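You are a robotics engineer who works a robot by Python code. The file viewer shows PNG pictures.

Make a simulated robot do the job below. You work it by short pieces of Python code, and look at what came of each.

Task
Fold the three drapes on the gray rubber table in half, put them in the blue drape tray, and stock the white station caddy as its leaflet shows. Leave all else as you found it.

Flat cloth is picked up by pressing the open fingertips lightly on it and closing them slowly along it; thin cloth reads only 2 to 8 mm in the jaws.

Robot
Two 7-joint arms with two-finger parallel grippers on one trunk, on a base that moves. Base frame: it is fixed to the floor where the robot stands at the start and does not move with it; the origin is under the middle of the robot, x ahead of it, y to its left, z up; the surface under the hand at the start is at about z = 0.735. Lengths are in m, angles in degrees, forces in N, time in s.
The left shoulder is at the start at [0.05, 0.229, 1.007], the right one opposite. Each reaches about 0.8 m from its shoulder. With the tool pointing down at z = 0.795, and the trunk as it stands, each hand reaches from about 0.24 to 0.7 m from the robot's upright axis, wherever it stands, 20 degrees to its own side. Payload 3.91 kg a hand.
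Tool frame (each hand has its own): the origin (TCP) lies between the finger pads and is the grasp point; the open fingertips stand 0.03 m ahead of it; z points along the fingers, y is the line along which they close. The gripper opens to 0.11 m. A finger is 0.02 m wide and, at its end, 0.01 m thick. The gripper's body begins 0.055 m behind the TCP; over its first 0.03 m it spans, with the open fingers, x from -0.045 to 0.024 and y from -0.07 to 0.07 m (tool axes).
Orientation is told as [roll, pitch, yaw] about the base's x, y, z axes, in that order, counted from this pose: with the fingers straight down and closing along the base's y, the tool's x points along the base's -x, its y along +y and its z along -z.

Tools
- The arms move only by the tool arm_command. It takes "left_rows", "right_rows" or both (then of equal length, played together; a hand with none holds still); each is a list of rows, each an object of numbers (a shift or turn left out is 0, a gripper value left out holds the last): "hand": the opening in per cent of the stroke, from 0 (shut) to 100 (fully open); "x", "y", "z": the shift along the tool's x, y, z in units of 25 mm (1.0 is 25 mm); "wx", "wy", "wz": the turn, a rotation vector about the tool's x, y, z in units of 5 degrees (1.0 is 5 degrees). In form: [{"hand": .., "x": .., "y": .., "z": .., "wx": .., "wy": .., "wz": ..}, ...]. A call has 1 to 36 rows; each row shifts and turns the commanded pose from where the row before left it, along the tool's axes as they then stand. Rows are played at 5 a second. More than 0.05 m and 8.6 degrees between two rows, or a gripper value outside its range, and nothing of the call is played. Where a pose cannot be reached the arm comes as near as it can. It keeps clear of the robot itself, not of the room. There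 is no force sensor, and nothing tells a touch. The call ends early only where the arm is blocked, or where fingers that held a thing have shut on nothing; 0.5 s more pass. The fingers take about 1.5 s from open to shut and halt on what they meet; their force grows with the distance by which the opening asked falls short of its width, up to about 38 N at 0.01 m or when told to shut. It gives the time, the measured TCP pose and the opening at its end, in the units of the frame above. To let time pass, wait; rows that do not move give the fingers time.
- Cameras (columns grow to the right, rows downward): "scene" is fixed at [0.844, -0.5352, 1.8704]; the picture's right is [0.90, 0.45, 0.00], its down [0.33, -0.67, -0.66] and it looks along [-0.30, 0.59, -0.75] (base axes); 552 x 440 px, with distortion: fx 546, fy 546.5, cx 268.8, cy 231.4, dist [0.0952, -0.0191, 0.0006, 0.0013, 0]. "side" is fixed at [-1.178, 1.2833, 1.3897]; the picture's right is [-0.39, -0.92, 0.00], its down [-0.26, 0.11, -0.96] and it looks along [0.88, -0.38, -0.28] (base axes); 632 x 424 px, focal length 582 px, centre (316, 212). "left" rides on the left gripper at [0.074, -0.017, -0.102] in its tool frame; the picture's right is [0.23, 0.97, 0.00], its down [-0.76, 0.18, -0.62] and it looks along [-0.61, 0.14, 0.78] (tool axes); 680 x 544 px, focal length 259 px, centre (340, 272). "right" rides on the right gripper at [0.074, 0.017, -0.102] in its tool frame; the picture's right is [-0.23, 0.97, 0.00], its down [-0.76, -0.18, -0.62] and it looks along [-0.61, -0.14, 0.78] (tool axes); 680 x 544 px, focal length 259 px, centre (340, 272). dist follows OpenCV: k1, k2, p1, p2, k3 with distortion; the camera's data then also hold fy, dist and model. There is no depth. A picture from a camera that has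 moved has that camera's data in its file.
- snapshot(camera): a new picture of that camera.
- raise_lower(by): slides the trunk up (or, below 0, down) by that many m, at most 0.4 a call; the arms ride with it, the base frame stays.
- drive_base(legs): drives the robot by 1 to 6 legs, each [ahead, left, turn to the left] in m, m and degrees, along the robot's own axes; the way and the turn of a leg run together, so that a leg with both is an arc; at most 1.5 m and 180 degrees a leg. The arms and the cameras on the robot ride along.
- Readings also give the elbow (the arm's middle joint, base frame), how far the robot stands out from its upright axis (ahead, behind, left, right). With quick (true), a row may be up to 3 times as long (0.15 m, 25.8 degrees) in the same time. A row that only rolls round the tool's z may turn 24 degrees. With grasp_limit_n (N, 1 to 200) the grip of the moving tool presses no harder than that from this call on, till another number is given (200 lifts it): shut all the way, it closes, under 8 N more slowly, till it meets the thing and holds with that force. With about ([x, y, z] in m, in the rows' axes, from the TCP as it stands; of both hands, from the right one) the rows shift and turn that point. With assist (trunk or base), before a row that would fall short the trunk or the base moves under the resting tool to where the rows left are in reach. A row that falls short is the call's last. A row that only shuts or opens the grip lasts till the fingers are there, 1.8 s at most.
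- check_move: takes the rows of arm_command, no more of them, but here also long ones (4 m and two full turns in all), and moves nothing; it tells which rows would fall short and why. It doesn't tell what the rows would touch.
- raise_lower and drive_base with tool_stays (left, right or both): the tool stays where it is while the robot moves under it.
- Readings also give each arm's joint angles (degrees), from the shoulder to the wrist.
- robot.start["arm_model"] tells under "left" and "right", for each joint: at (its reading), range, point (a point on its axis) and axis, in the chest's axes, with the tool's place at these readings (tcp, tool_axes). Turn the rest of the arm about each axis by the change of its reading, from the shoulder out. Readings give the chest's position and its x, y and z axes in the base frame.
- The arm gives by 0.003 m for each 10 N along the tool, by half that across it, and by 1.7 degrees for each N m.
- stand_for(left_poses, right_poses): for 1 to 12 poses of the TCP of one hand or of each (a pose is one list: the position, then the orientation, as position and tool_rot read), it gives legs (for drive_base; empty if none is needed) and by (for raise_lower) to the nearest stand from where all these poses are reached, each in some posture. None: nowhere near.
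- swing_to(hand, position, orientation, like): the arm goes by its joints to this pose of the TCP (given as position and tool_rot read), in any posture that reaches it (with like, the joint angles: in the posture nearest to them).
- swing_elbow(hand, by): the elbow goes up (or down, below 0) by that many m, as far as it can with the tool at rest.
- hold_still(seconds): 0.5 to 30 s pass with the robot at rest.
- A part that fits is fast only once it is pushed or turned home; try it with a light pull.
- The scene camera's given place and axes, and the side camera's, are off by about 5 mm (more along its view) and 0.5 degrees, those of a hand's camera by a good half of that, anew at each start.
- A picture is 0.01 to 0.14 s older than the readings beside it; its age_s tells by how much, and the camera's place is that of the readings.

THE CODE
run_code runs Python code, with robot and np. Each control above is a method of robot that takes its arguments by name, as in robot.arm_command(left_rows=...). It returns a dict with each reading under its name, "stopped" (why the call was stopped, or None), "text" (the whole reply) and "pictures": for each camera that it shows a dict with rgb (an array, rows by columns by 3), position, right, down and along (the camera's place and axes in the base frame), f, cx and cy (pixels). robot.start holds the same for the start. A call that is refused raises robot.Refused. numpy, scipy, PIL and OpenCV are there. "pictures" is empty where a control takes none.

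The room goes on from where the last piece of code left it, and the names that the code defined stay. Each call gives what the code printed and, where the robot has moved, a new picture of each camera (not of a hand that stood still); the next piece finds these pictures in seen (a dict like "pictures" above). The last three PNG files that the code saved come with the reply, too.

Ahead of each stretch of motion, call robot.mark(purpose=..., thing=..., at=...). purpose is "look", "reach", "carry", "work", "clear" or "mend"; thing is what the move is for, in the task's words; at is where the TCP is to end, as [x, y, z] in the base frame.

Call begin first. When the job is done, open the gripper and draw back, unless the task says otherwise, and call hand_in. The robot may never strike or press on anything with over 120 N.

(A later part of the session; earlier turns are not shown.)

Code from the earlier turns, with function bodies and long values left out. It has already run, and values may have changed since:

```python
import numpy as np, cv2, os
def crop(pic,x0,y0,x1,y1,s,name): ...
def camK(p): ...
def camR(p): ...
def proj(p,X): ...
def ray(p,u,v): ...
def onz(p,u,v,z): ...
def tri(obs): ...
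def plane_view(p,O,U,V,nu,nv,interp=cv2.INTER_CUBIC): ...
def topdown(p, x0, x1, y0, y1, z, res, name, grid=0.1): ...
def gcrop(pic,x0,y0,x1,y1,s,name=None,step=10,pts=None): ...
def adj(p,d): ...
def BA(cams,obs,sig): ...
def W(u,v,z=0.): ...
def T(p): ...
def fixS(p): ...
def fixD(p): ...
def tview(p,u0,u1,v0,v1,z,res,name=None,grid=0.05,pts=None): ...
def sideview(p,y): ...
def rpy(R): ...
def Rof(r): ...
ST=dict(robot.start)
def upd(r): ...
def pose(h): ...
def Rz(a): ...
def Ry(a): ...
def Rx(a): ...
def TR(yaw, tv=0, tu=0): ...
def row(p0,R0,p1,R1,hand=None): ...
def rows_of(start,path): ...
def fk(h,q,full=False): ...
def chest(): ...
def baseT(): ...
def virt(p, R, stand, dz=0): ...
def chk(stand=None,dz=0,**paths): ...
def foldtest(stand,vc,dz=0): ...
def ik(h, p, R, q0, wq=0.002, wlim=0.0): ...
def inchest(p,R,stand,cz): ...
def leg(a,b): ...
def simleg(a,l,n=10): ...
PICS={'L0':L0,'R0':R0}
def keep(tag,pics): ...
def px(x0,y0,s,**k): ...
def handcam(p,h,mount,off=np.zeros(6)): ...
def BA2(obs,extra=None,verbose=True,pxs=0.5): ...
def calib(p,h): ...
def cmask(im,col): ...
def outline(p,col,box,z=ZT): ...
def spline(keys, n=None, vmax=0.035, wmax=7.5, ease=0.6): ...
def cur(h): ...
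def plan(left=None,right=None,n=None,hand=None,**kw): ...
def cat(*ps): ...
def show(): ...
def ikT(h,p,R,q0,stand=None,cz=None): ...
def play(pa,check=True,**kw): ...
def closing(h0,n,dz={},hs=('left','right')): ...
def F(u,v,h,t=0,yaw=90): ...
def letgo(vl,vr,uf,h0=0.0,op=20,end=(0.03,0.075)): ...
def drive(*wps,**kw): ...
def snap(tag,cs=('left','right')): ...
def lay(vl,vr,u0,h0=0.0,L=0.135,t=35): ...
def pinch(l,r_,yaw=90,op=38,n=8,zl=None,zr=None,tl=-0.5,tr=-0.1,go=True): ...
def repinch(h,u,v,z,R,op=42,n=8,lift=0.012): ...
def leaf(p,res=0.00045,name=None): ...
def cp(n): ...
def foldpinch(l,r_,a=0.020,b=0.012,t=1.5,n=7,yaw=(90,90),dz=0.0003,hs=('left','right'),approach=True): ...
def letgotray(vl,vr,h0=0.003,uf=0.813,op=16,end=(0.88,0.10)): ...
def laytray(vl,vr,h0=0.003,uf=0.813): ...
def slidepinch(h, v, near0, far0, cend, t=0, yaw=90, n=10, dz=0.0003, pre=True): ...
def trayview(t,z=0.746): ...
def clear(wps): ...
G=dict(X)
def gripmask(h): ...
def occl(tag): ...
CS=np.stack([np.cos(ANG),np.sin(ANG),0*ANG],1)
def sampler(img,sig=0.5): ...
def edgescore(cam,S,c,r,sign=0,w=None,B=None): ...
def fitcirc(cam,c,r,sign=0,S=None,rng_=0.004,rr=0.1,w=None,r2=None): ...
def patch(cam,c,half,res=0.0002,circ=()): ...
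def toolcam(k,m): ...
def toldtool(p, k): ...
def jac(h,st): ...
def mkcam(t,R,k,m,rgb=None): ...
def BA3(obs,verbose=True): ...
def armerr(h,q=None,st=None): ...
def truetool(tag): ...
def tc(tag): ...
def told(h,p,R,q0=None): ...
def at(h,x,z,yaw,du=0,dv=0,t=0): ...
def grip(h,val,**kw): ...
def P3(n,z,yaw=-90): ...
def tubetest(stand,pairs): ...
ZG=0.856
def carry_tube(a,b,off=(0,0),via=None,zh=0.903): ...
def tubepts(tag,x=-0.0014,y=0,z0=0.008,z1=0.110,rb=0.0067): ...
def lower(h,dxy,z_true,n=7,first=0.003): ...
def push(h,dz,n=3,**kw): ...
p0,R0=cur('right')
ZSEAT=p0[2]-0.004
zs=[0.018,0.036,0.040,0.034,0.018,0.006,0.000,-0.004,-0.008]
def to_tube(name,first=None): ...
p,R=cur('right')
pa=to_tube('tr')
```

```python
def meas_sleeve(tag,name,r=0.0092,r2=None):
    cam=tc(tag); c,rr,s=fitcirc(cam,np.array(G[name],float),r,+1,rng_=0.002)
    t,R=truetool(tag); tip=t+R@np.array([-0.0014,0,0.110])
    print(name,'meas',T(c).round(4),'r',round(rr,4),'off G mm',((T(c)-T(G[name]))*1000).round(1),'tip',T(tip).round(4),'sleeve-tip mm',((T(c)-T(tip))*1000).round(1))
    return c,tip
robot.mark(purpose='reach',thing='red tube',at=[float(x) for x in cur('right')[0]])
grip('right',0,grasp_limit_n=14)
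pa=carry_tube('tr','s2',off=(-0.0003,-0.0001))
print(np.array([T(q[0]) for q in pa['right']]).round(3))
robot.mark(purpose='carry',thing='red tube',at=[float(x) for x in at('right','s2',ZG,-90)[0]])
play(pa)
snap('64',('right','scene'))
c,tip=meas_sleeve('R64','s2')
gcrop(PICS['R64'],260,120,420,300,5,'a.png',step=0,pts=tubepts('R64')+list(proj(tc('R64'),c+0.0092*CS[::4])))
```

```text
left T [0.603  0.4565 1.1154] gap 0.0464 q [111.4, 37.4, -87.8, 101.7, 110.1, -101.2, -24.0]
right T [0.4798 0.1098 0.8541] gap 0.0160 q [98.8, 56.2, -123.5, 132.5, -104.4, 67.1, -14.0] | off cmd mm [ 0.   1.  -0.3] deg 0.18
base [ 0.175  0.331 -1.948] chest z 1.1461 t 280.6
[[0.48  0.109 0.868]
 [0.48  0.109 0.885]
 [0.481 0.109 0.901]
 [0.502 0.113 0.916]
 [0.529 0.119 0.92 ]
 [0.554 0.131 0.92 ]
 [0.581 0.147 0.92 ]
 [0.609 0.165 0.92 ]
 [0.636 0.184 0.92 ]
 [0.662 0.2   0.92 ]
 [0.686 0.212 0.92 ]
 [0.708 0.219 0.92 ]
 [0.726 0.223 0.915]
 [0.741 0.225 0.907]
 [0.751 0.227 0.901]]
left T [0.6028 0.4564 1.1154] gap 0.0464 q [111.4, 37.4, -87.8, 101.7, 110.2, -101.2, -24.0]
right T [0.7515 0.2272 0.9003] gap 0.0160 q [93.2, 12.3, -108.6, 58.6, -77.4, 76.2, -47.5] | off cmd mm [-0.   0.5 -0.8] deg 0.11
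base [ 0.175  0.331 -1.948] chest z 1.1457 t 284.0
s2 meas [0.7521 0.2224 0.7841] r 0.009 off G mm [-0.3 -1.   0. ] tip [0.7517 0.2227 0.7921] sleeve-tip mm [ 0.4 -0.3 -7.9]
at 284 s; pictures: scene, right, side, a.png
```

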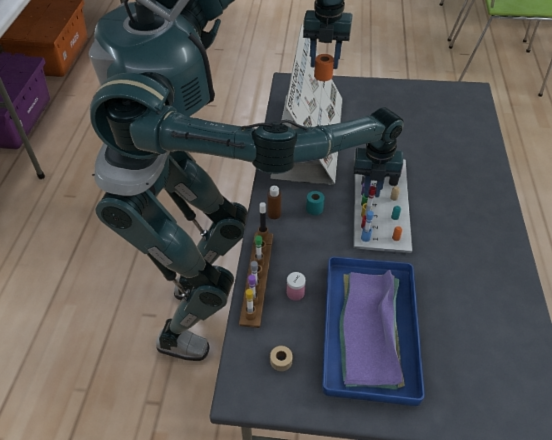

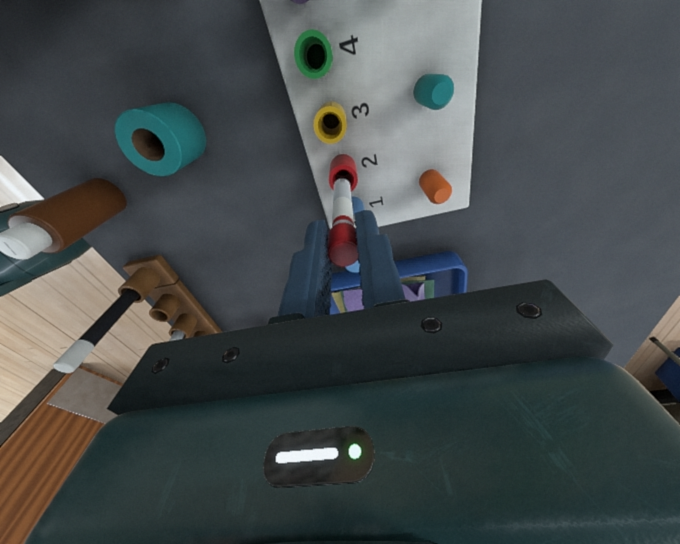

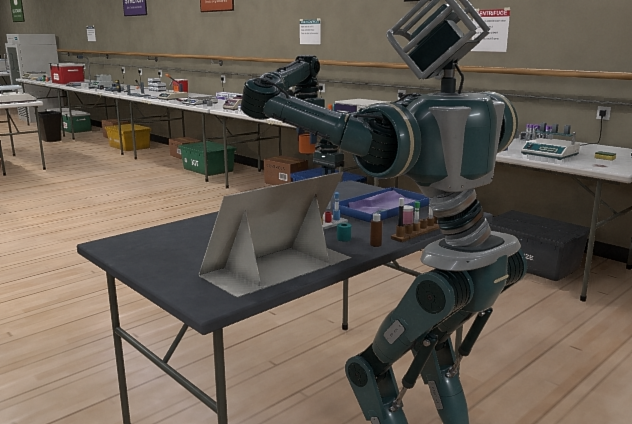

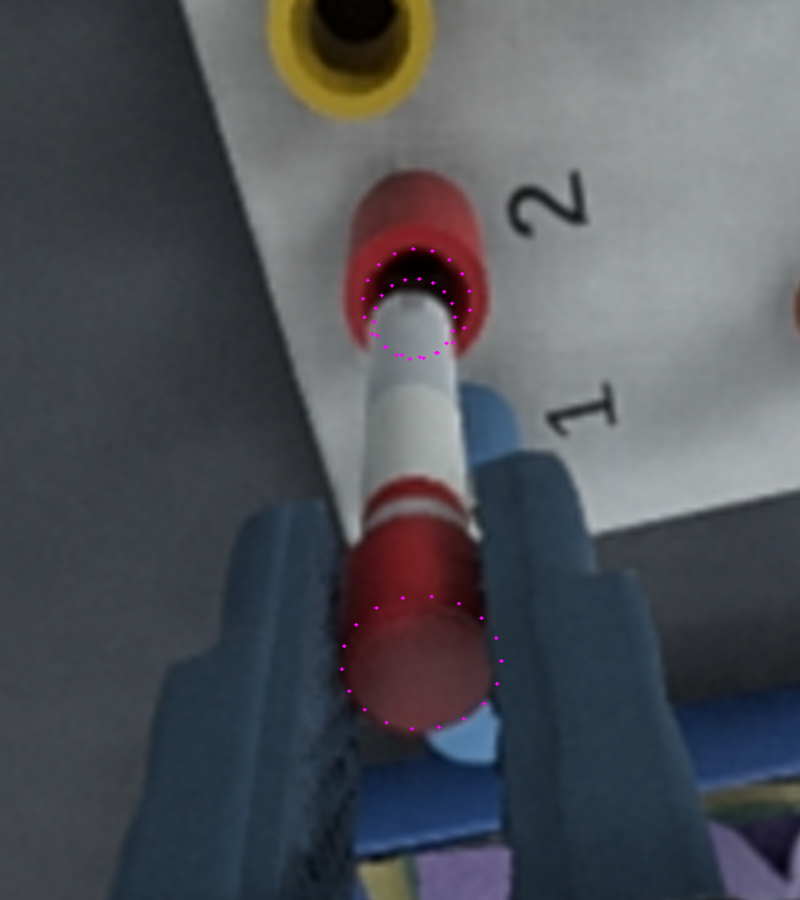

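```python
def seat(name,d,zt=0.8558,over=0.002):
    pa=lower('right',d,zt-over,n=5)
    robot.mark(purpose='carry',thing=name,at=[float(x) for x in pa['right'][-1][0]])
    play(pa,check=False)
    off=(pose('right')[0]-cur('right')[0])[2]; print('left short by mm',round(off*1000,1))
    return off
def letgo_to(name,nxt,nname,val=36,**kw):
    pa=None
    robot.mark(purpose='clear',thing=name,at=[float(x) for x in cur('right')[0]])
    grip('right',val)
    pa=to_tube(nxt,**kw)
    print(np.array([T(q[0]) for q in pa['right']]).round(3))
    robot.mark(purpose='reach',thing=nname,at=[float(x) for x in pa['right'][-1][0]])
    play(pa)
off=seat('red tube',(c-tip)[:2]+W(0.0002,0.0002)[:2])
if off<0.0035:
    letgo_to('red tube','ty','yellow tube',first=[(0.62,0.06)])
snap('65',('right','scene'))
gcrop(PICS['R65'],200,120,480,400,3,'a.png',step=0,pts=tubepts('R65',x=0))
print(T(truetool('R65')[0]))
```

```text
left T [0.6025 0.4564 1.1156] gap 0.0464 q [111.4, 37.4, -87.8, 101.7, 110.2, -101.2, -24.0]
right T [0.7521 0.2273 0.8539] gap 0.0160 q [88.4, 10.8, -109.8, 55.5, -79.4, 72.2, -48.4] | off cmd mm [0.1 0.6 1.1] deg 0.19
base [ 0.175  0.331 -1.948] chest z 1.1458 t 285.6
left short by mm 1.1
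left T [0.6027 0.4564 1.1155] gap 0.0464 q [111.4, 37.4, -87.8, 101.7, 110.2, -101.2, -24.0]
right T [0.752  0.2269 0.8527] gap 0.0399 q [88.3, 10.8, -109.9, 55.5, -79.5, 72.1, -48.4] | off cmd mm [-0.1  0.2 -0.1] deg 0.19
base [ 0.175  0.331 -1.948] chest z 1.1457 t 286.4
[[ 0.752  0.227  0.867]
 [ 0.752  0.227  0.882]
 [ 0.749  0.226  0.894]
 [ 0.727  0.223  0.905]
 [ 0.704  0.217  0.91 ]
 [ 0.688  0.204  0.911]
 [ 0.673  0.181  0.911]
 [ 0.659  0.151  0.912]
 [ 0.645  0.117  0.912]
 [ 0.63   0.082  0.912]
 [ 0.614  0.052  0.912]
 [ 0.597  0.019  0.912]
 [ 0.581 -0.014  0.912]
 [ 0.565 -0.044  0.911]
 [ 0.548 -0.067  0.91 ]
 [ 0.531 -0.081  0.909]
 [ 0.511 -0.087  0.906]
 [ 0.488 -0.091  0.895]
 [ 0.482 -0.091  0.883]
 [ 0.482 -0.091  0.868]
 [ 0.482 -0.091  0.854]]
left T [0.6028 0.4563 1.1155] gap 0.0464 q [111.3, 37.4, -87.8, 101.8, 110.1, -101.1, -24.0]
right T [ 0.481  -0.0903  0.8546] gap 0.0399 q [100.0, 90.9, -120.4, 119.6, -100.2, 72.1, -61.5] | off cmd mm [-0.7  0.9  0.3] deg 0.06
base [ 0.175  0.331 -1.948] chest z 1.1465 t 291.7
[ 0.47973443 -0.09289959  0.85592024]
at 292 s; pictures: scene, right, side, a.png
```

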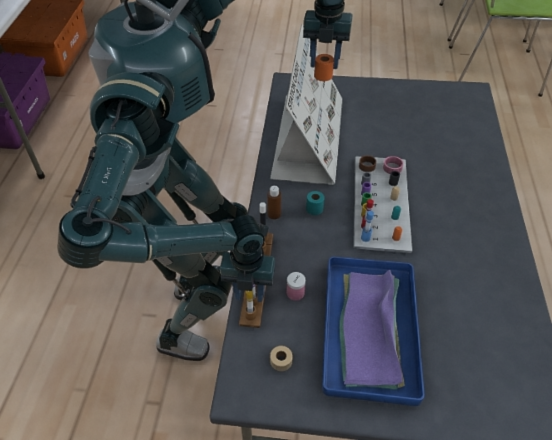

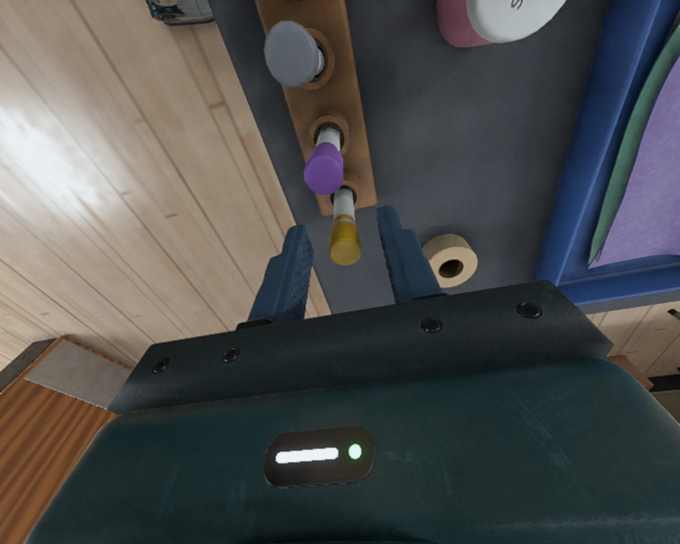

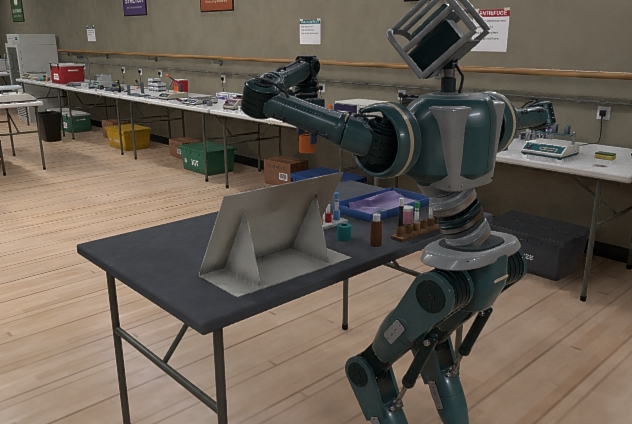

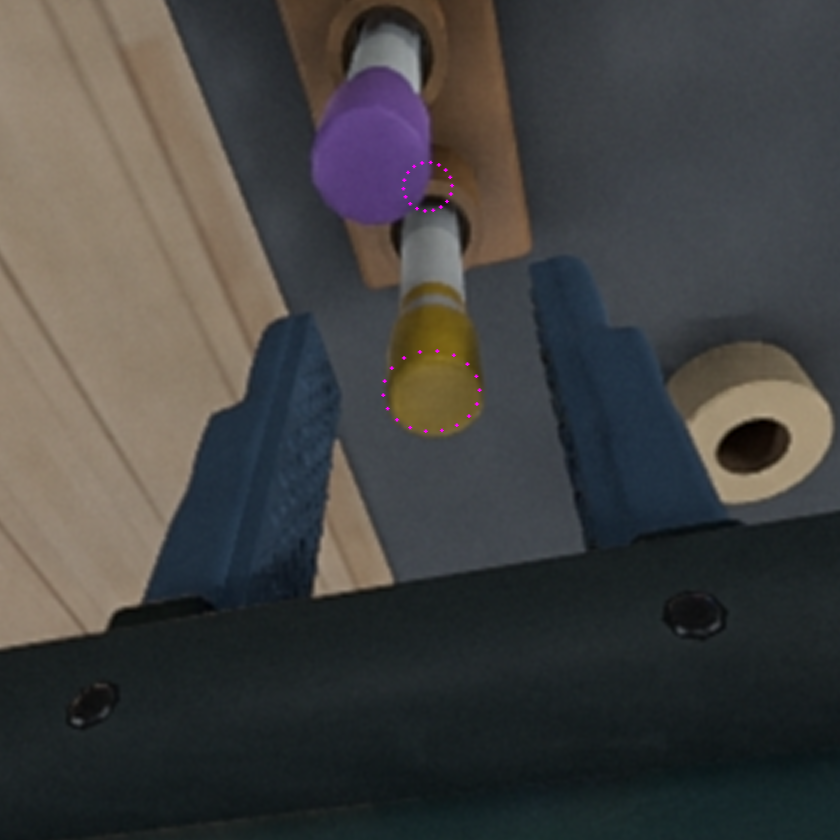

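```python
def take_to(name,a,b,tag,off=(-0.0001,-0.0003),via=None):
    robot.mark(purpose='reach',thing=name,at=[float(x) for x in cur('right')[0]])
    grip('right',0,grasp_limit_n=14)
    assert 0.014<ST['right_opening' if 'right_opening' in ST else [k for k in ST if k.startswith('right') and ('gap' in k or 'open' in k)][0]]<0.018
    pa=carry_tube(a,b,off=off,via=via)
    print(np.array([T(q[0]) for q in pa['right']]).round(3))
    robot.mark(purpose='carry',thing=name,at=[float(x) for x in at('right',b,ZG,-90)[0]])
    play(pa)
    snap(tag,('right','scene'))
    c,tip=meas_sleeve('R'+tag,b)
    gcrop(PICS['R'+tag],260,120,420,300,5,'a.png',step=0,pts=tubepts('R'+tag)+list(proj(tc('R'+tag),c+0.0092*CS[::4])))
    return c,tip
print([k for k in ST])
pa=carry_tube('ty','s3',via=[(0.61,0.085)]); print(np.array([T(q[0]) for q in pa['right']]).round(3))
```

```text
['stopped', 'text', 'time_s', 'left_position', 'left_tool_rot', 'left_finger_gap', 'left_joint angles', 'left_elbow', 'right_position', 'right_tool_rot', 'right_finger_gap', 'right_joint angles', 'right_elbow', 'trunk travel left (down, up)', 'robot x, y, heading', 'stands out', 'chest position', 'chest axes', 'pictures', 'arm_model', 'cut short', "left joints allow a turn about the tool's z of", "right joints allow a turn about the tool's z of", 'taken']
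[[ 0.482 -0.091  0.867]
 [ 0.482 -0.091  0.882]
 [ 0.482 -0.091  0.896]
 [ 0.492 -0.09   0.909]
 [ 0.515 -0.085  0.919]
 [ 0.532 -0.078  0.921]
 [ 0.545 -0.062  0.922]
 [ 0.558 -0.039  0.923]
 [ 0.571 -0.01   0.923]
 [ 0.583  0.023  0.924]
 [ 0.595  0.056  0.924]
 [ 0.609  0.086  0.924]
 [ 0.623  0.116  0.924]
 [ 0.636  0.148  0.924]
 [ 0.648  0.179  0.924]
 [ 0.661  0.207  0.923]
 [ 0.673  0.23   0.922]
 [ 0.686  0.247  0.921]
 [ 0.699  0.258  0.921]
 [ 0.713  0.263  0.919]
 [ 0.727  0.266  0.913]
 [ 0.741  0.268  0.906]
 [ 0.751  0.269  0.901]]
at 292 s; pictures: none, as the robot has not moved
```

```python
c,tip=take_to('yellow tube','ty','s3','66',off=(-0.0001,-0.0005),via=[(0.61,0.085)])
```

```text
left T [0.6027 0.4563 1.1155] gap 0.0464 q [111.3, 37.4, -87.8, 101.8, 110.1, -101.1, -24.0]
right T [ 0.4809 -0.0902  0.8544] gap 0.0160 q [100.0, 90.8, -120.4, 119.6, -100.2, 72.1, -61.4] | off cmd mm [-0.7  1.   0.1] deg 0.06
base [ 0.175  0.331 -1.948] chest z 1.1465 t 294.2
[[ 0.482 -0.091  0.867]
 [ 0.482 -0.091  0.882]
 [ 0.482 -0.091  0.895]
 [ 0.492 -0.09   0.909]
 [ 0.515 -0.085  0.919]
 [ 0.531 -0.078  0.921]
 [ 0.545 -0.062  0.922]
 [ 0.558 -0.039  0.923]
 [ 0.571 -0.01   0.923]
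 [ 0.583  0.023  0.924]
 [ 0.595  0.056  0.924]
 [ 0.609  0.086  0.924]
 [ 0.623  0.116  0.924]
 [ 0.636  0.148  0.924]
 [ 0.648  0.179  0.924]
 [ 0.66   0.207  0.923]
 [ 0.673  0.23   0.922]
 [ 0.686  0.247  0.921]
 [ 0.699  0.258  0.921]
 [ 0.713  0.263  0.919]
 [ 0.727  0.266  0.913]
 [ 0.741  0.268  0.906]
 [ 0.751  0.268  0.901]]
left T [0.6027 0.4563 1.1155] gap 0.0464 q [111.4, 37.4, -87.8, 101.7, 110.2, -101.2, -24.0]
right T [0.7507 0.2693 0.9006] gap 0.0160 q [91.7, 6.0, -106.3, 53.8, -78.7, 77.9, -45.4] | off cmd mm [-0.5  0.9 -0.5] deg 0.15
base [ 0.175  0.331 -1.948] chest z 1.1454 t 299.3
s3 meas [0.7518 0.2639 0.7841] r 0.009 off G mm [-0.2 -1.6  0. ] tip [0.7511 0.2645 0.7925] sleeve-tip mm [ 0.7 -0.6 -8.5]
at 299 s; pictures: scene, right, side, a.png
```

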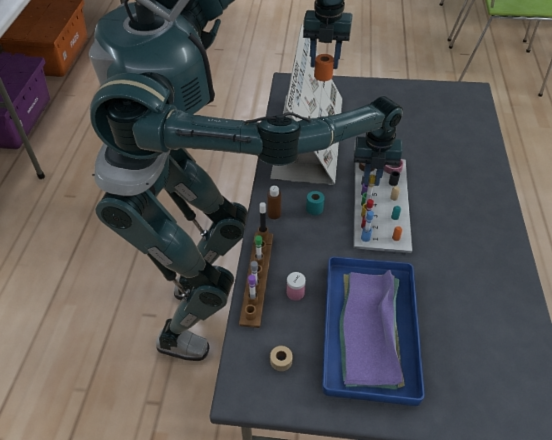

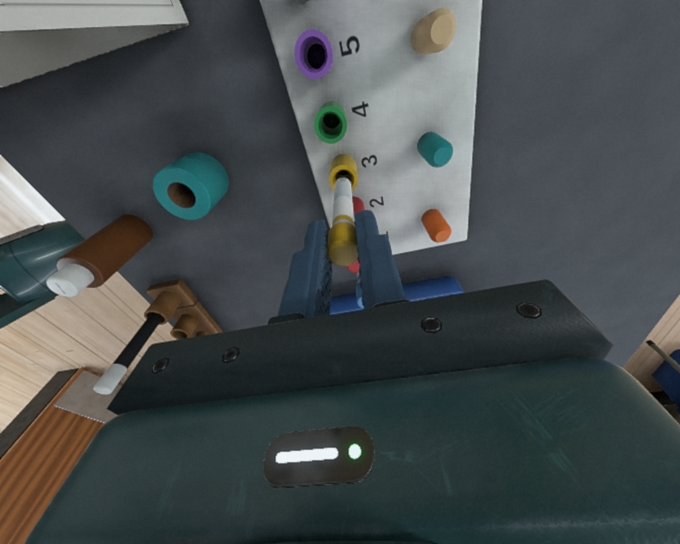

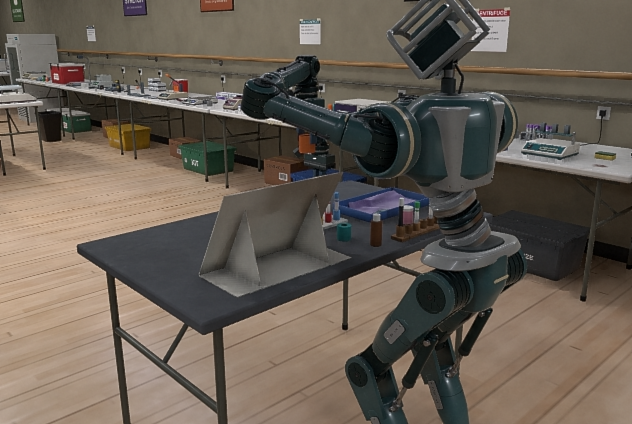

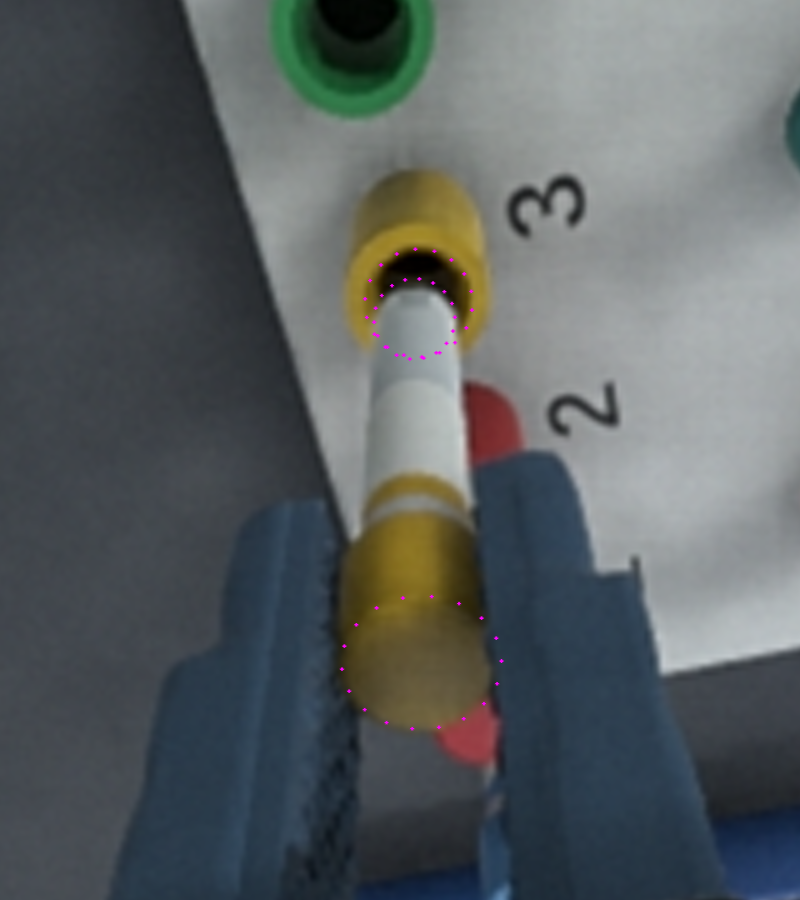

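```python
off=seat('yellow tube',(c-tip)[:2]+W(0.0002,0.0)[:2])
if off<0.0035:
    letgo_to('yellow tube','tg','green tube')
snap('67',('right','scene'))
gcrop(PICS['R67'],200,120,480,400,3,'a.png',step=0,pts=tubepts('R67',x=0))
print(T(truetool('R67')[0]))
```

```text
left T [0.6023 0.4564 1.1158] gap 0.0464 q [111.4, 37.4, -87.8, 101.7, 110.2, -101.2, -24.0]
right T [0.7518 0.2681 0.8542] gap 0.0160 q [86.8, 4.6, -107.7, 50.3, -80.6, 73.9, -46.8] | off cmd mm [-0.3  0.2  1.8] deg 0.24
base [ 0.175  0.331 -1.948] chest z 1.1455 t 300.7
left short by mm 1.8
left T [0.6027 0.4564 1.1155] gap 0.0464 q [111.4, 37.4, -87.8, 101.7, 110.2, -101.3, -24.0]
right T [0.7519 0.2682 0.8521] gap 0.0399 q [86.7, 4.5, -107.8, 50.3, -80.7, 73.7, -46.8] | off cmd mm [-0.2  0.4 -0.3] deg 0.17
base [ 0.175  0.331 -1.948] chest z 1.1453 t 301.5
[[0.752 0.268 0.867]
 [0.752 0.268 0.883]
 [0.747 0.267 0.896]
 [0.72  0.262 0.908]
 [0.695 0.255 0.91 ]
 [0.673 0.239 0.91 ]
 [0.65  0.215 0.91 ]
 [0.627 0.186 0.91 ]
 [0.605 0.154 0.91 ]
 [0.583 0.124 0.909]
 [0.56  0.099 0.909]
 [0.538 0.082 0.909]
 [0.516 0.074 0.908]
 [0.49  0.07  0.898]
 [0.48  0.069 0.884]
 [0.48  0.069 0.869]
 [0.48  0.069 0.854]]
left T [0.6027 0.4562 1.1153] gap 0.0464 q [111.3, 37.4, -87.8, 101.8, 110.1, -101.1, -24.0]
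right T [0.4794 0.0697 0.8534] gap 0.0399 q [98.6, 65.2, -123.5, 132.1, -104.8, 68.6, -23.0] | off cmd mm [-0.7  0.7 -1. ] deg 0.23
base [ 0.175  0.331 -1.948] chest z 1.1465 t 305.3
[0.47950214 0.06718732 0.8550433 ]
at 305 s; pictures: scene, right, side, a.png
```

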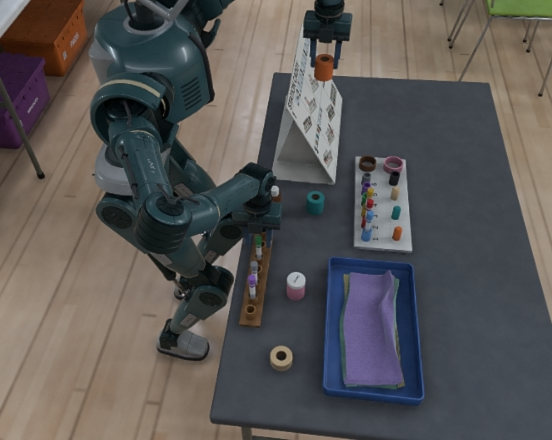

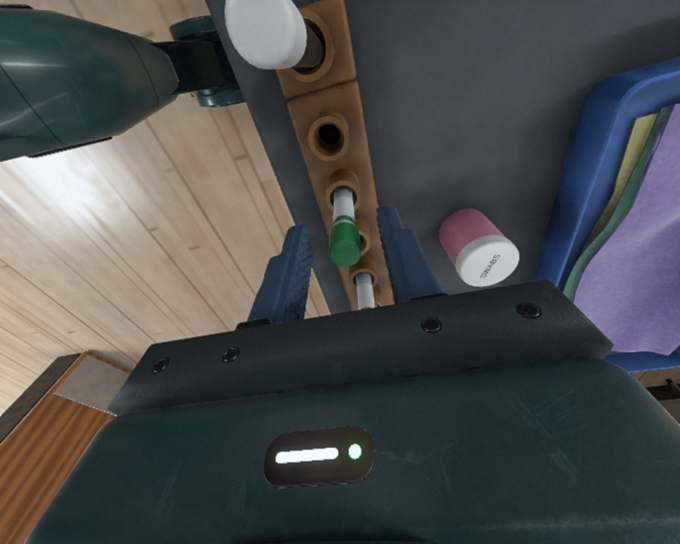

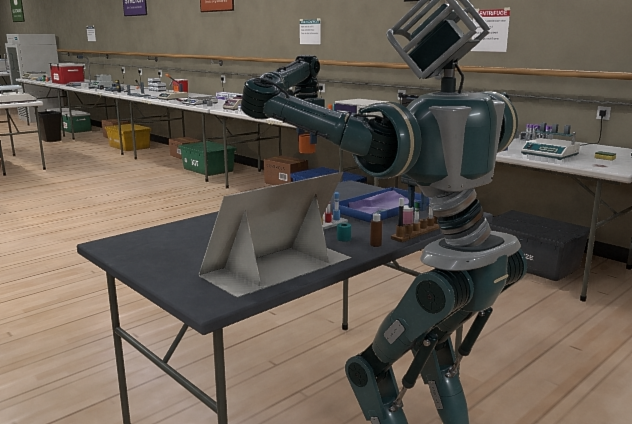

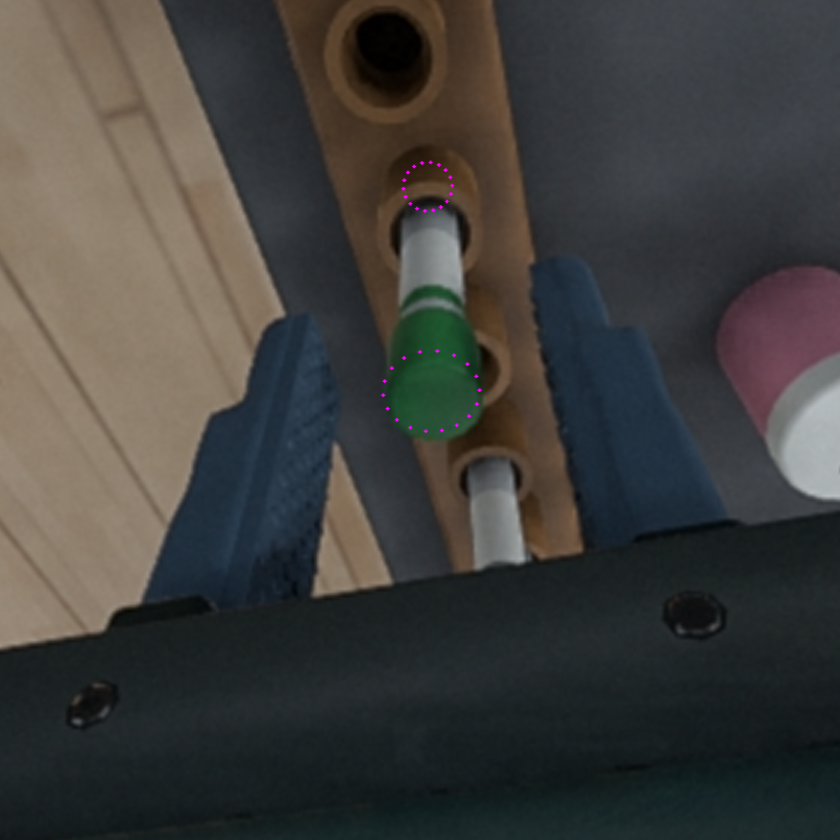

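```python
c,tip=take_to('green tube','tg','s4','68',off=(0.0003,-0.0010))
```

```text
left T [0.6028 0.4563 1.1154] gap 0.0464 q [111.3, 37.4, -87.8, 101.8, 110.1, -101.1, -24.0]
right T [0.4792 0.0699 0.8544] gap 0.0160 q [98.7, 65.3, -123.4, 132.2, -104.7, 68.7, -23.1] | off cmd mm [-0.9  0.9  0. ] deg 0.21
base [ 0.175  0.331 -1.948] chest z 1.1465 t 307.8
[[0.48  0.069 0.867]
 [0.48  0.069 0.882]
 [0.48  0.069 0.897]
 [0.494 0.071 0.911]
 [0.519 0.076 0.92 ]
 [0.537 0.085 0.92 ]
 [0.556 0.102 0.92 ]
 [0.574 0.126 0.92 ]
 [0.592 0.155 0.92 ]
 [0.609 0.186 0.92 ]
 [0.626 0.218 0.92 ]
 [0.643 0.246 0.92 ]
 [0.661 0.27  0.92 ]
 [0.678 0.288 0.92 ]
 [0.695 0.299 0.92 ]
 [0.711 0.305 0.919]
 [0.727 0.308 0.913]
 [0.74  0.31  0.906]
 [0.751 0.31  0.901]]
left T [0.6025 0.4562 1.1155] gap 0.0464 q [111.4, 37.4, -87.8, 101.8, 110.2, -101.2, -23.9]
right T [0.7504 0.3114 0.9004] gap 0.0160 q [90.8, -1.3, -106.2, 46.7, -78.0, 78.6, -45.0] | off cmd mm [-0.4  0.9 -0.8] deg 0.15
base [ 0.175  0.331 -1.948] chest z 1.1459 t 312.1
s4 meas [0.7515 0.3061 0.7834] r 0.009 off G mm [ 0.2 -2.   0. ] tip [0.7509 0.3062 0.7921] sleeve-tip mm [ 0.6 -0.2 -8.7]
at 312 s; pictures: scene, right, side, a.png
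```

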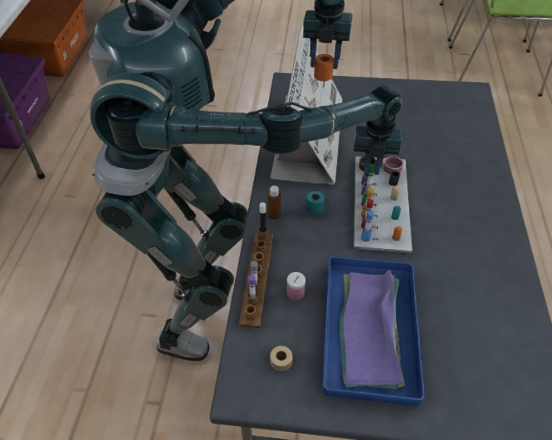

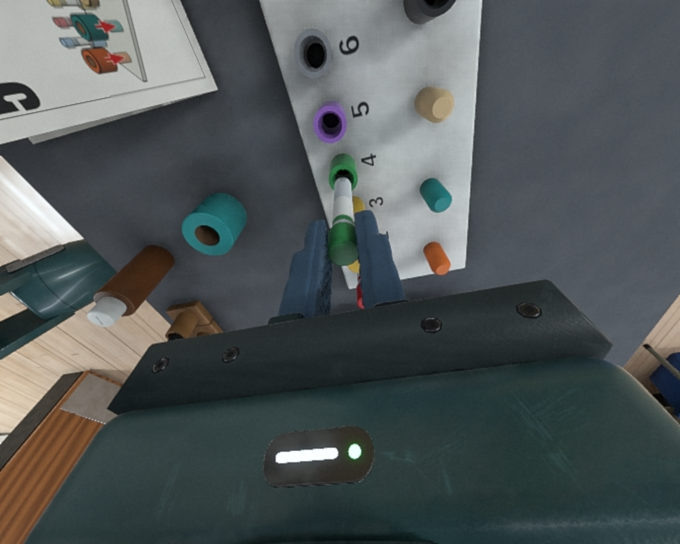

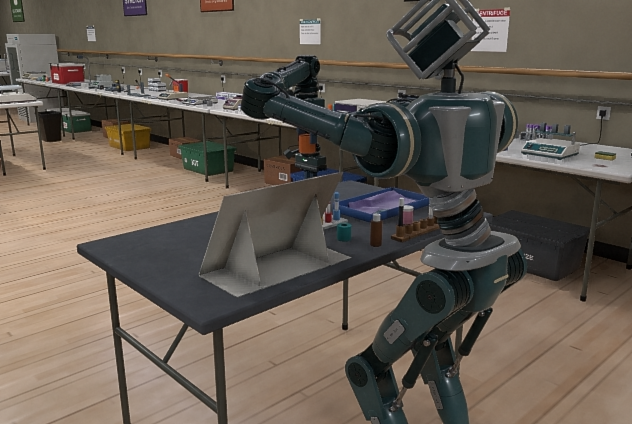

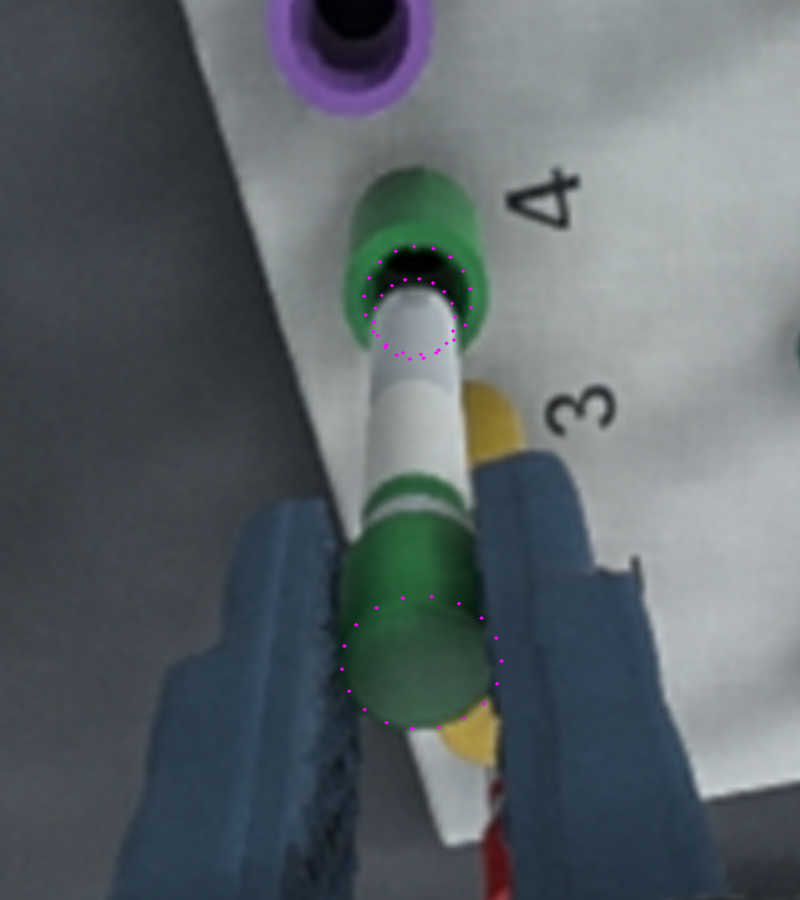

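```python
off=seat('green tube',(c-tip)[:2]+W(0.0002,0.0)[:2])
if off<0.0035:
    robot.mark(purpose='clear',thing='green tube',at=[float(x) for x in cur('right')[0]])
    grip('right',36)
print(ST['stands out'],ST['trunk travel left (down, up)'],T(ST['left_elbow']),T(ST['right_elbow']))
```

```text
left T [0.6021 0.4562 1.1158] gap 0.0464 q [111.4, 37.4, -87.8, 101.8, 110.1, -101.2, -23.9]
right T [0.7514 0.3103 0.8544] gap 0.0160 q [85.8, -3.0, -107.6, 42.6, -79.7, 75.0, -46.8] | off cmd mm [-0.2 -0.   1.5] deg 0.18
base [ 0.174  0.331 -1.948] chest z 1.146 t 313.5
left short by mm 1.5
left T [0.6026 0.4563 1.1155] gap 0.0464 q [111.4, 37.4, -87.8, 101.7, 110.2, -101.2, -24.0]
right T [0.7513 0.3103 0.8522] gap 0.0399 q [85.6, -3.1, -107.7, 42.6, -79.8, 74.8, -46.7] | off cmd mm [-0.3  0.  -0.7] deg 0.18
base [ 0.175  0.331 -1.948] chest z 1.1459 t 314.3
[0.63, 0.3, 0.46, 0.3] [-0.366, 0.137] [0.47850937 0.72205845 1.241     ] [0.52511564 0.12542719 1.116     ]
at 315 s; pictures: scene, right, side
```

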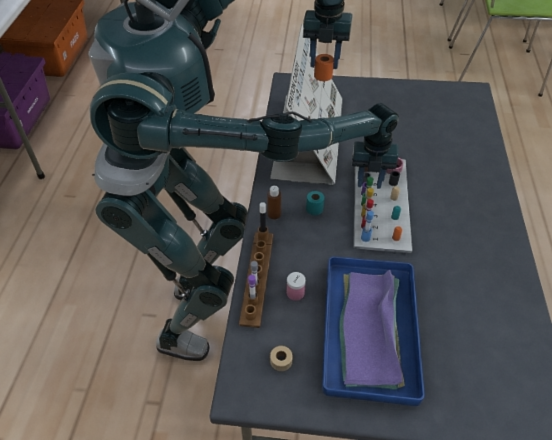

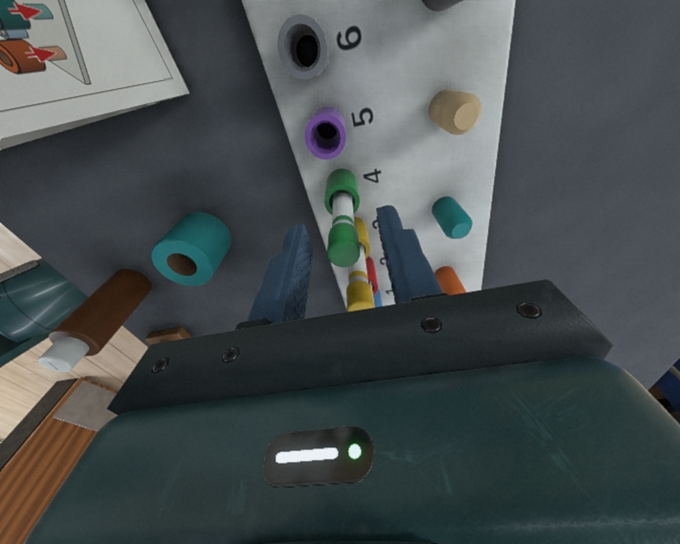

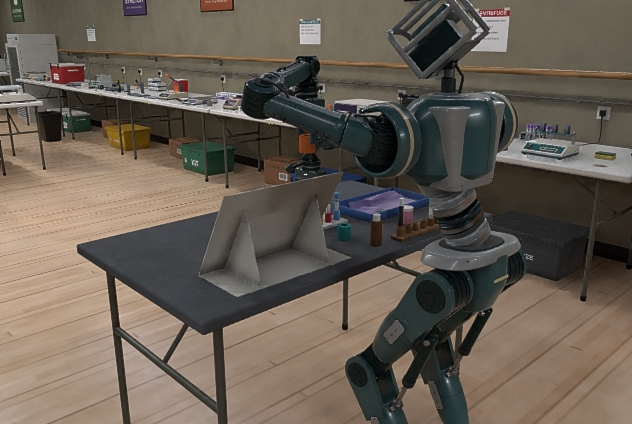

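```python
snap('69',('scene','side'))
b=baseT()
def rel(a,l,z): 
    q=np.array(b[:2])+Rz(b[2])[:2,:2]@np.array([a,l]); return W(q[0],q[1],z)
pts=[rel(a,l,0.735) for a in (0,0.05,0.1,0.15,0.2,0.25) for l in(-0.2,-0.15,-0.1,-0.05,0,0.05,0.1,0.15,0.2)]
gcrop(PICS['S69'],60,60,330,400,3,'a.png',step=20,pts=proj(tc('S69'),np.array(pts)))
gcrop(PICS['D69'],330,160,560,424,3.6,'b.png',step=20,pts=proj(tc('D69'),np.array(pts)))
```

```text
at 315 s; pictures: a.png, b.png
```

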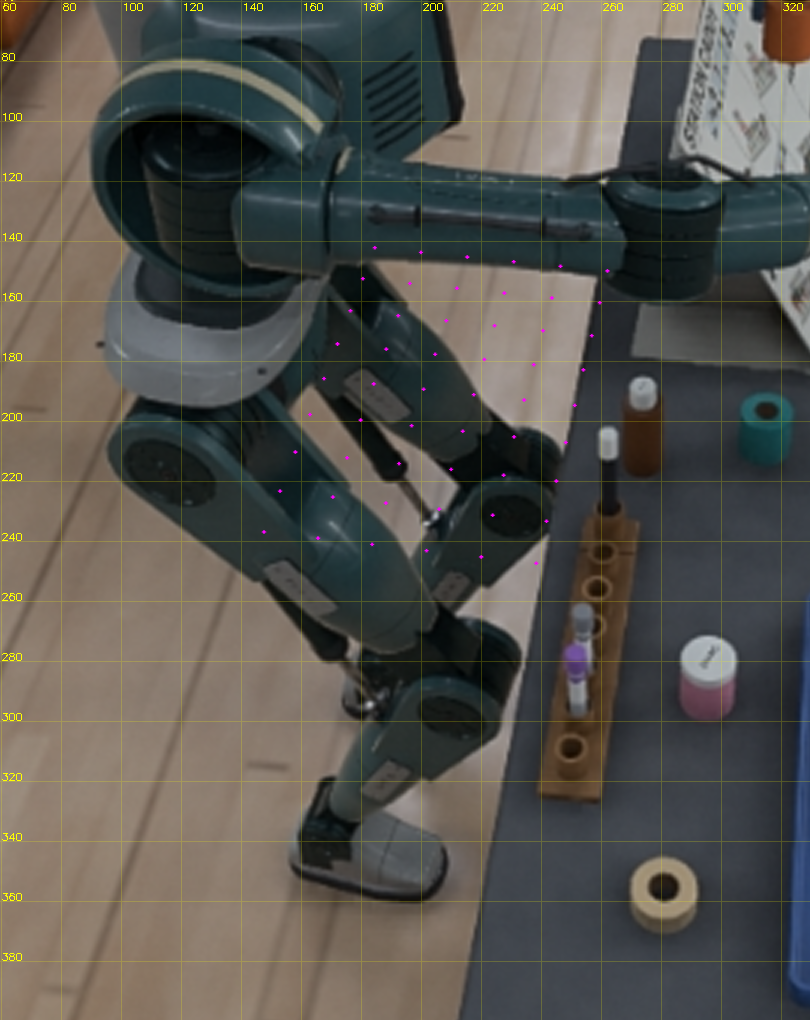

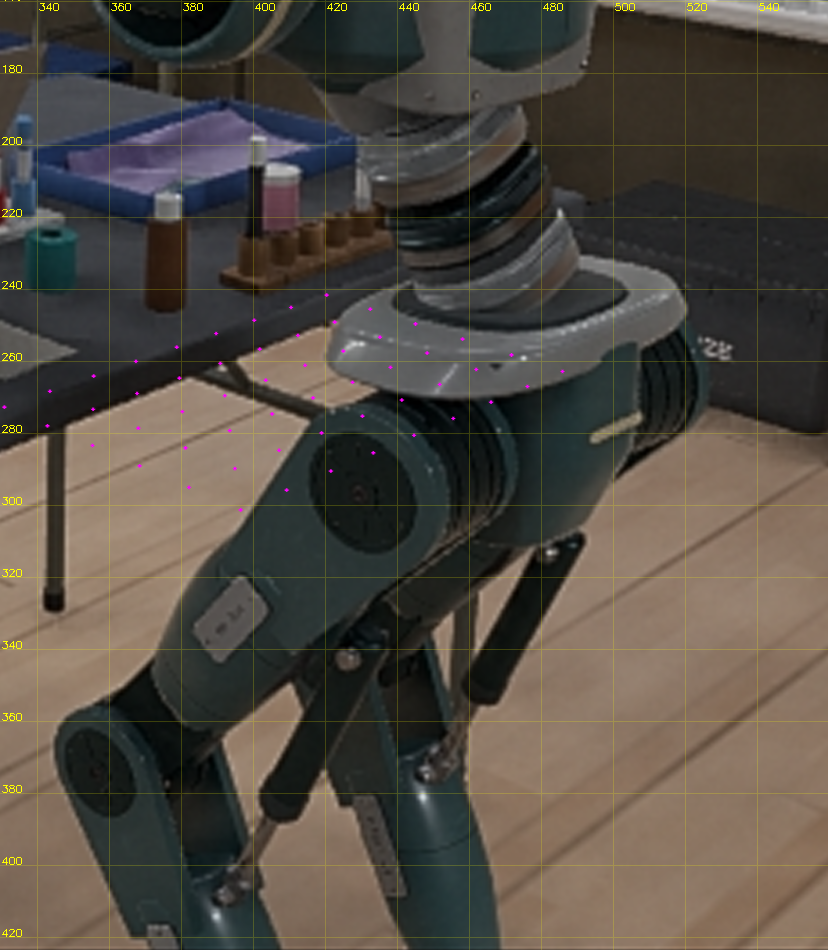

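```python
A_=(0.27,0.38,0)
def P4(name,z,yaw): return (np.array([G[name][0],G[name][1],z]),TR(yaw))
print(list(G))
print(tubetest(A_,[('tp','s5'),('tgy','s6')]))
pa=to_tube('tp',first=[(0.615,0.11)])
print(np.array([T(q[0]) for q in pa['right']]).round(3))
robot.mark(purpose='reach',thing='purple tube',at=[float(x) for x in pa['right'][-1][0]])
play(pa)
snap('70',('right','scene'))
gcrop(PICS['R70'],200,120,480,400,3,'a.png',step=0,pts=tubepts('R70',x=0))
print(T(truetool('R70')[0]))
```

```text
['bot', 'cd_nb', 'cd_nf', 'g_bf', 'g_bn', 'g_ff', 'g_fn', 'jar', 'lf_bf', 'lf_nb', 'lf_tf', 'mk', 'org', 'p_bf', 'p_ff', 'p_fn', 'rk_ff', 'rk_nb', 'rk_nf', 's1', 's2', 's3', 's4', 's5', 'tan', 'tb', 'teal', 'tg', 'tgy', 'tp', 'tr', 'ty', 'y_bn', 'y_ff', 'y_fn', 'pink', 'brn', 'blk', 'pt', 'pte', 'po', 's6', 'p_bn', 'y_bf']
every row is in reach
[[ 0.752  0.31   0.866]
 [ 0.752  0.31   0.881]
 [ 0.75   0.31   0.893]
 [ 0.731  0.307  0.904]
 [ 0.706  0.302  0.91 ]
 [ 0.692  0.292  0.911]
 [ 0.678  0.274  0.911]
 [ 0.665  0.248  0.912]
 [ 0.653  0.217  0.912]
 [ 0.642  0.181  0.912]
 [ 0.629  0.146  0.912]
 [ 0.615  0.114  0.912]
 [ 0.6    0.083  0.912]
 [ 0.586  0.049  0.912]
 [ 0.572  0.017  0.911]
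 [ 0.557 -0.011  0.911]
 [ 0.542 -0.031  0.91 ]
 [ 0.527 -0.043  0.909]
 [ 0.507 -0.048  0.905]
 [ 0.486 -0.051  0.894]
 [ 0.481 -0.051  0.882]
 [ 0.481 -0.051  0.868]
 [ 0.481 -0.051  0.854]]
left T [0.6025 0.4562 1.1155] gap 0.0464 q [111.5, 37.4, -87.8, 101.7, 110.2, -101.3, -24.0]
right T [ 0.4805 -0.0502  0.8537] gap 0.0399 q [100.2, 86.5, -121.8, 124.3, -101.8, 71.8, -52.2] | off cmd mm [-0.8  0.9 -0.6] deg 0.25
base [ 0.175  0.331 -1.948] chest z 1.1448 t 319.8
[ 0.4796522  -0.05294294  0.85537771]
at 320 s; pictures: scene, right, side, a.png
```

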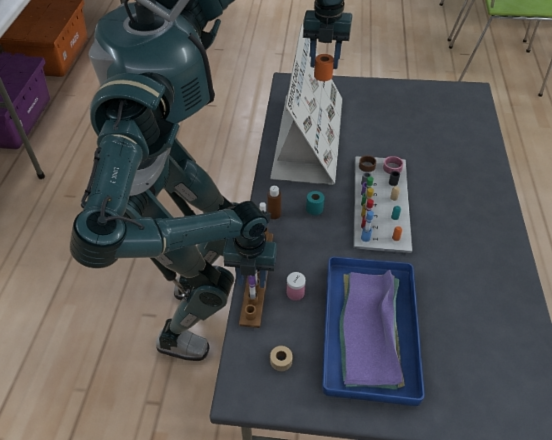

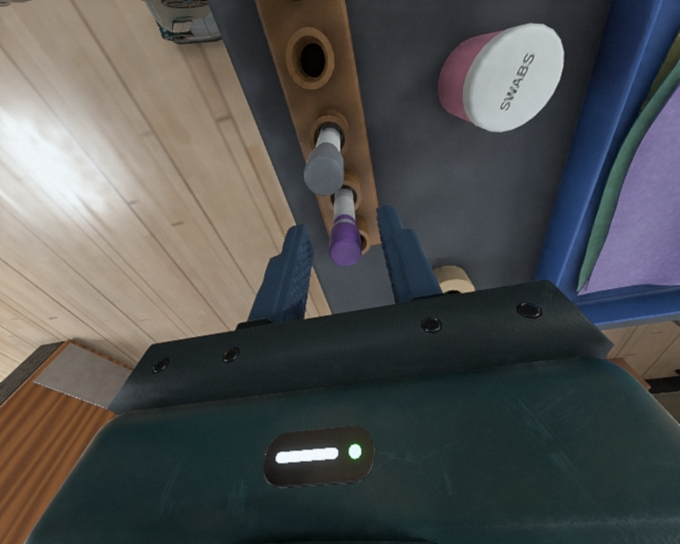

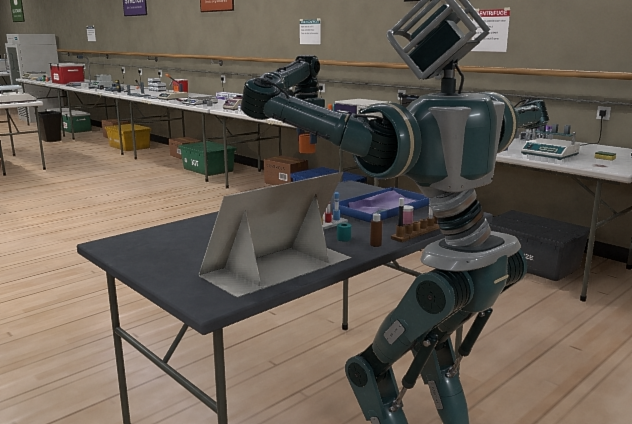

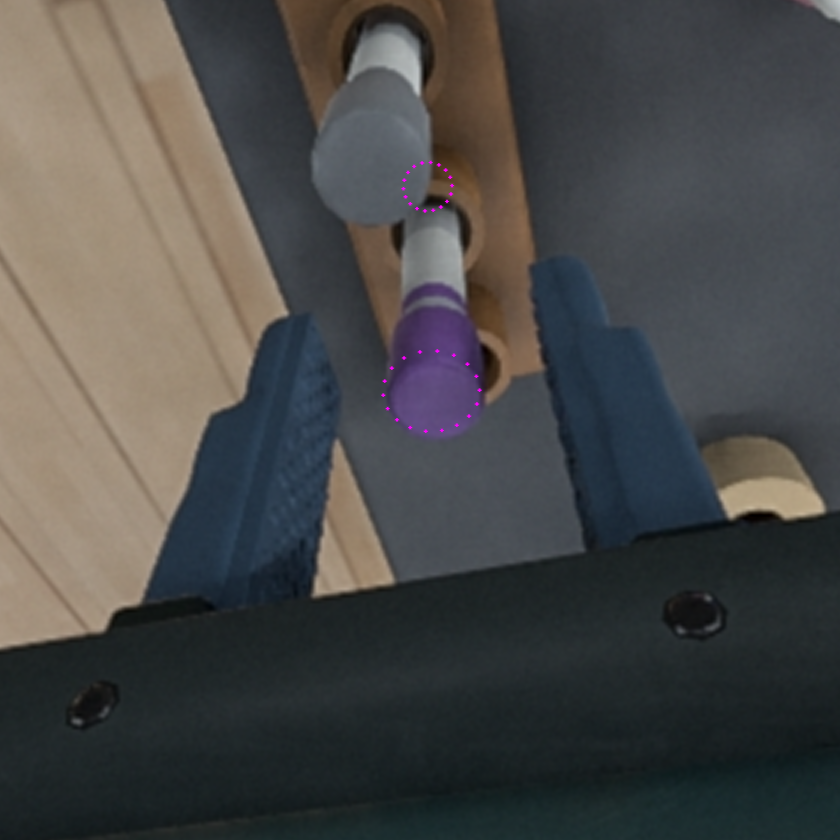

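```python
for z in (1.0,1.05,1.1,1.15): print('chest front',z,T(onz(tc('S69'),213,98,z)).round(3))
robot.mark(purpose='reach',thing='purple tube',at=[float(x) for x in cur('right')[0]])
grip('right',0,grasp_limit_n=14)
assert 0.014<ST['right_finger_gap']<0.018
p,R=cur('right'); pl,Rl=cur('left')
pa=plan(right=[(p+[0,0,0.042],R),at('right',W(0.525,-0.04),0.935,-90)],left=[(pl+W(-0.01,0.08,0),Rl)],vmax=0.03)
print(np.array([T(q[0]) for q in pa['right']]).round(3))
robot.mark(purpose='carry',thing='purple tube',at=[float(G['s5'][0]),float(G['s5'][1]),0.856])
play(pa)
clear([baseT(),A_])
```

```text
chest front 1.0 [0.32  0.406 1.   ]
chest front 1.05 [0.336 0.337 1.05 ]
chest front 1.1 [0.353 0.268 1.1  ]
chest front 1.15 [0.37  0.199 1.15 ]
left T [0.6025 0.4562 1.1155] gap 0.0464 q [111.5, 37.4, -87.8, 101.7, 110.2, -101.3, -24.0]
right T [ 0.4803 -0.0504  0.8548] gap 0.0160 q [100.2, 86.5, -121.7, 124.4, -101.7, 72.0, -52.2] | off cmd mm [-1.   0.7  0.5] deg 0.25
base [ 0.175  0.331 -1.948] chest z 1.1448 t 322.1
[[ 0.481 -0.051  0.87 ]
 [ 0.481 -0.051  0.892]
 [ 0.489 -0.049  0.913]
 [ 0.51  -0.042  0.927]
 [ 0.525 -0.038  0.933]]
left T [0.5923 0.5365 1.1149] gap 0.0464 q [110.9, 51.0, -86.3, 107.1, 109.1, -104.9, -31.6] | off cmd mm [-0.2  0.3 -0.6] deg 0.10
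right T [ 0.5251 -0.0365  0.9336] gap 0.0160 q [110.6, 79.7, -116.8, 120.3, -90.0, 82.5, -51.9] | off cmd mm [-0.2  1.1  0.1] deg 0.29
base [ 0.175  0.331 -1.954] chest z 1.1452 t 323.6
leg [0.094 0.051 1.954]
   [0.2, 0.34, -1.47] table 0.23 knee 0.37 hands [0.61, 0.55] [0.55, -0.02] elbows [0.46, 0.79] [0.31, -0.19]
   [0.22, 0.36, -0.98] table 0.20 knee 0.36 hands [0.64, 0.57] [0.58, -0.01] elbows [0.48, 0.81] [0.34, -0.18]
   [0.25, 0.37, -0.49] table 0.18 knee 0.34 hands [0.66, 0.58] [0.61, 0.01] elbows [0.5, 0.82] [0.36, -0.16]
   [0.27, 0.38, 0.0] table 0.16 knee 0.33 hands [0.68, 0.6] [0.63, 0.02] elbows [0.52, 0.84] [0.39, -0.15]
at 324 s; pictures: scene, right, left, side
```

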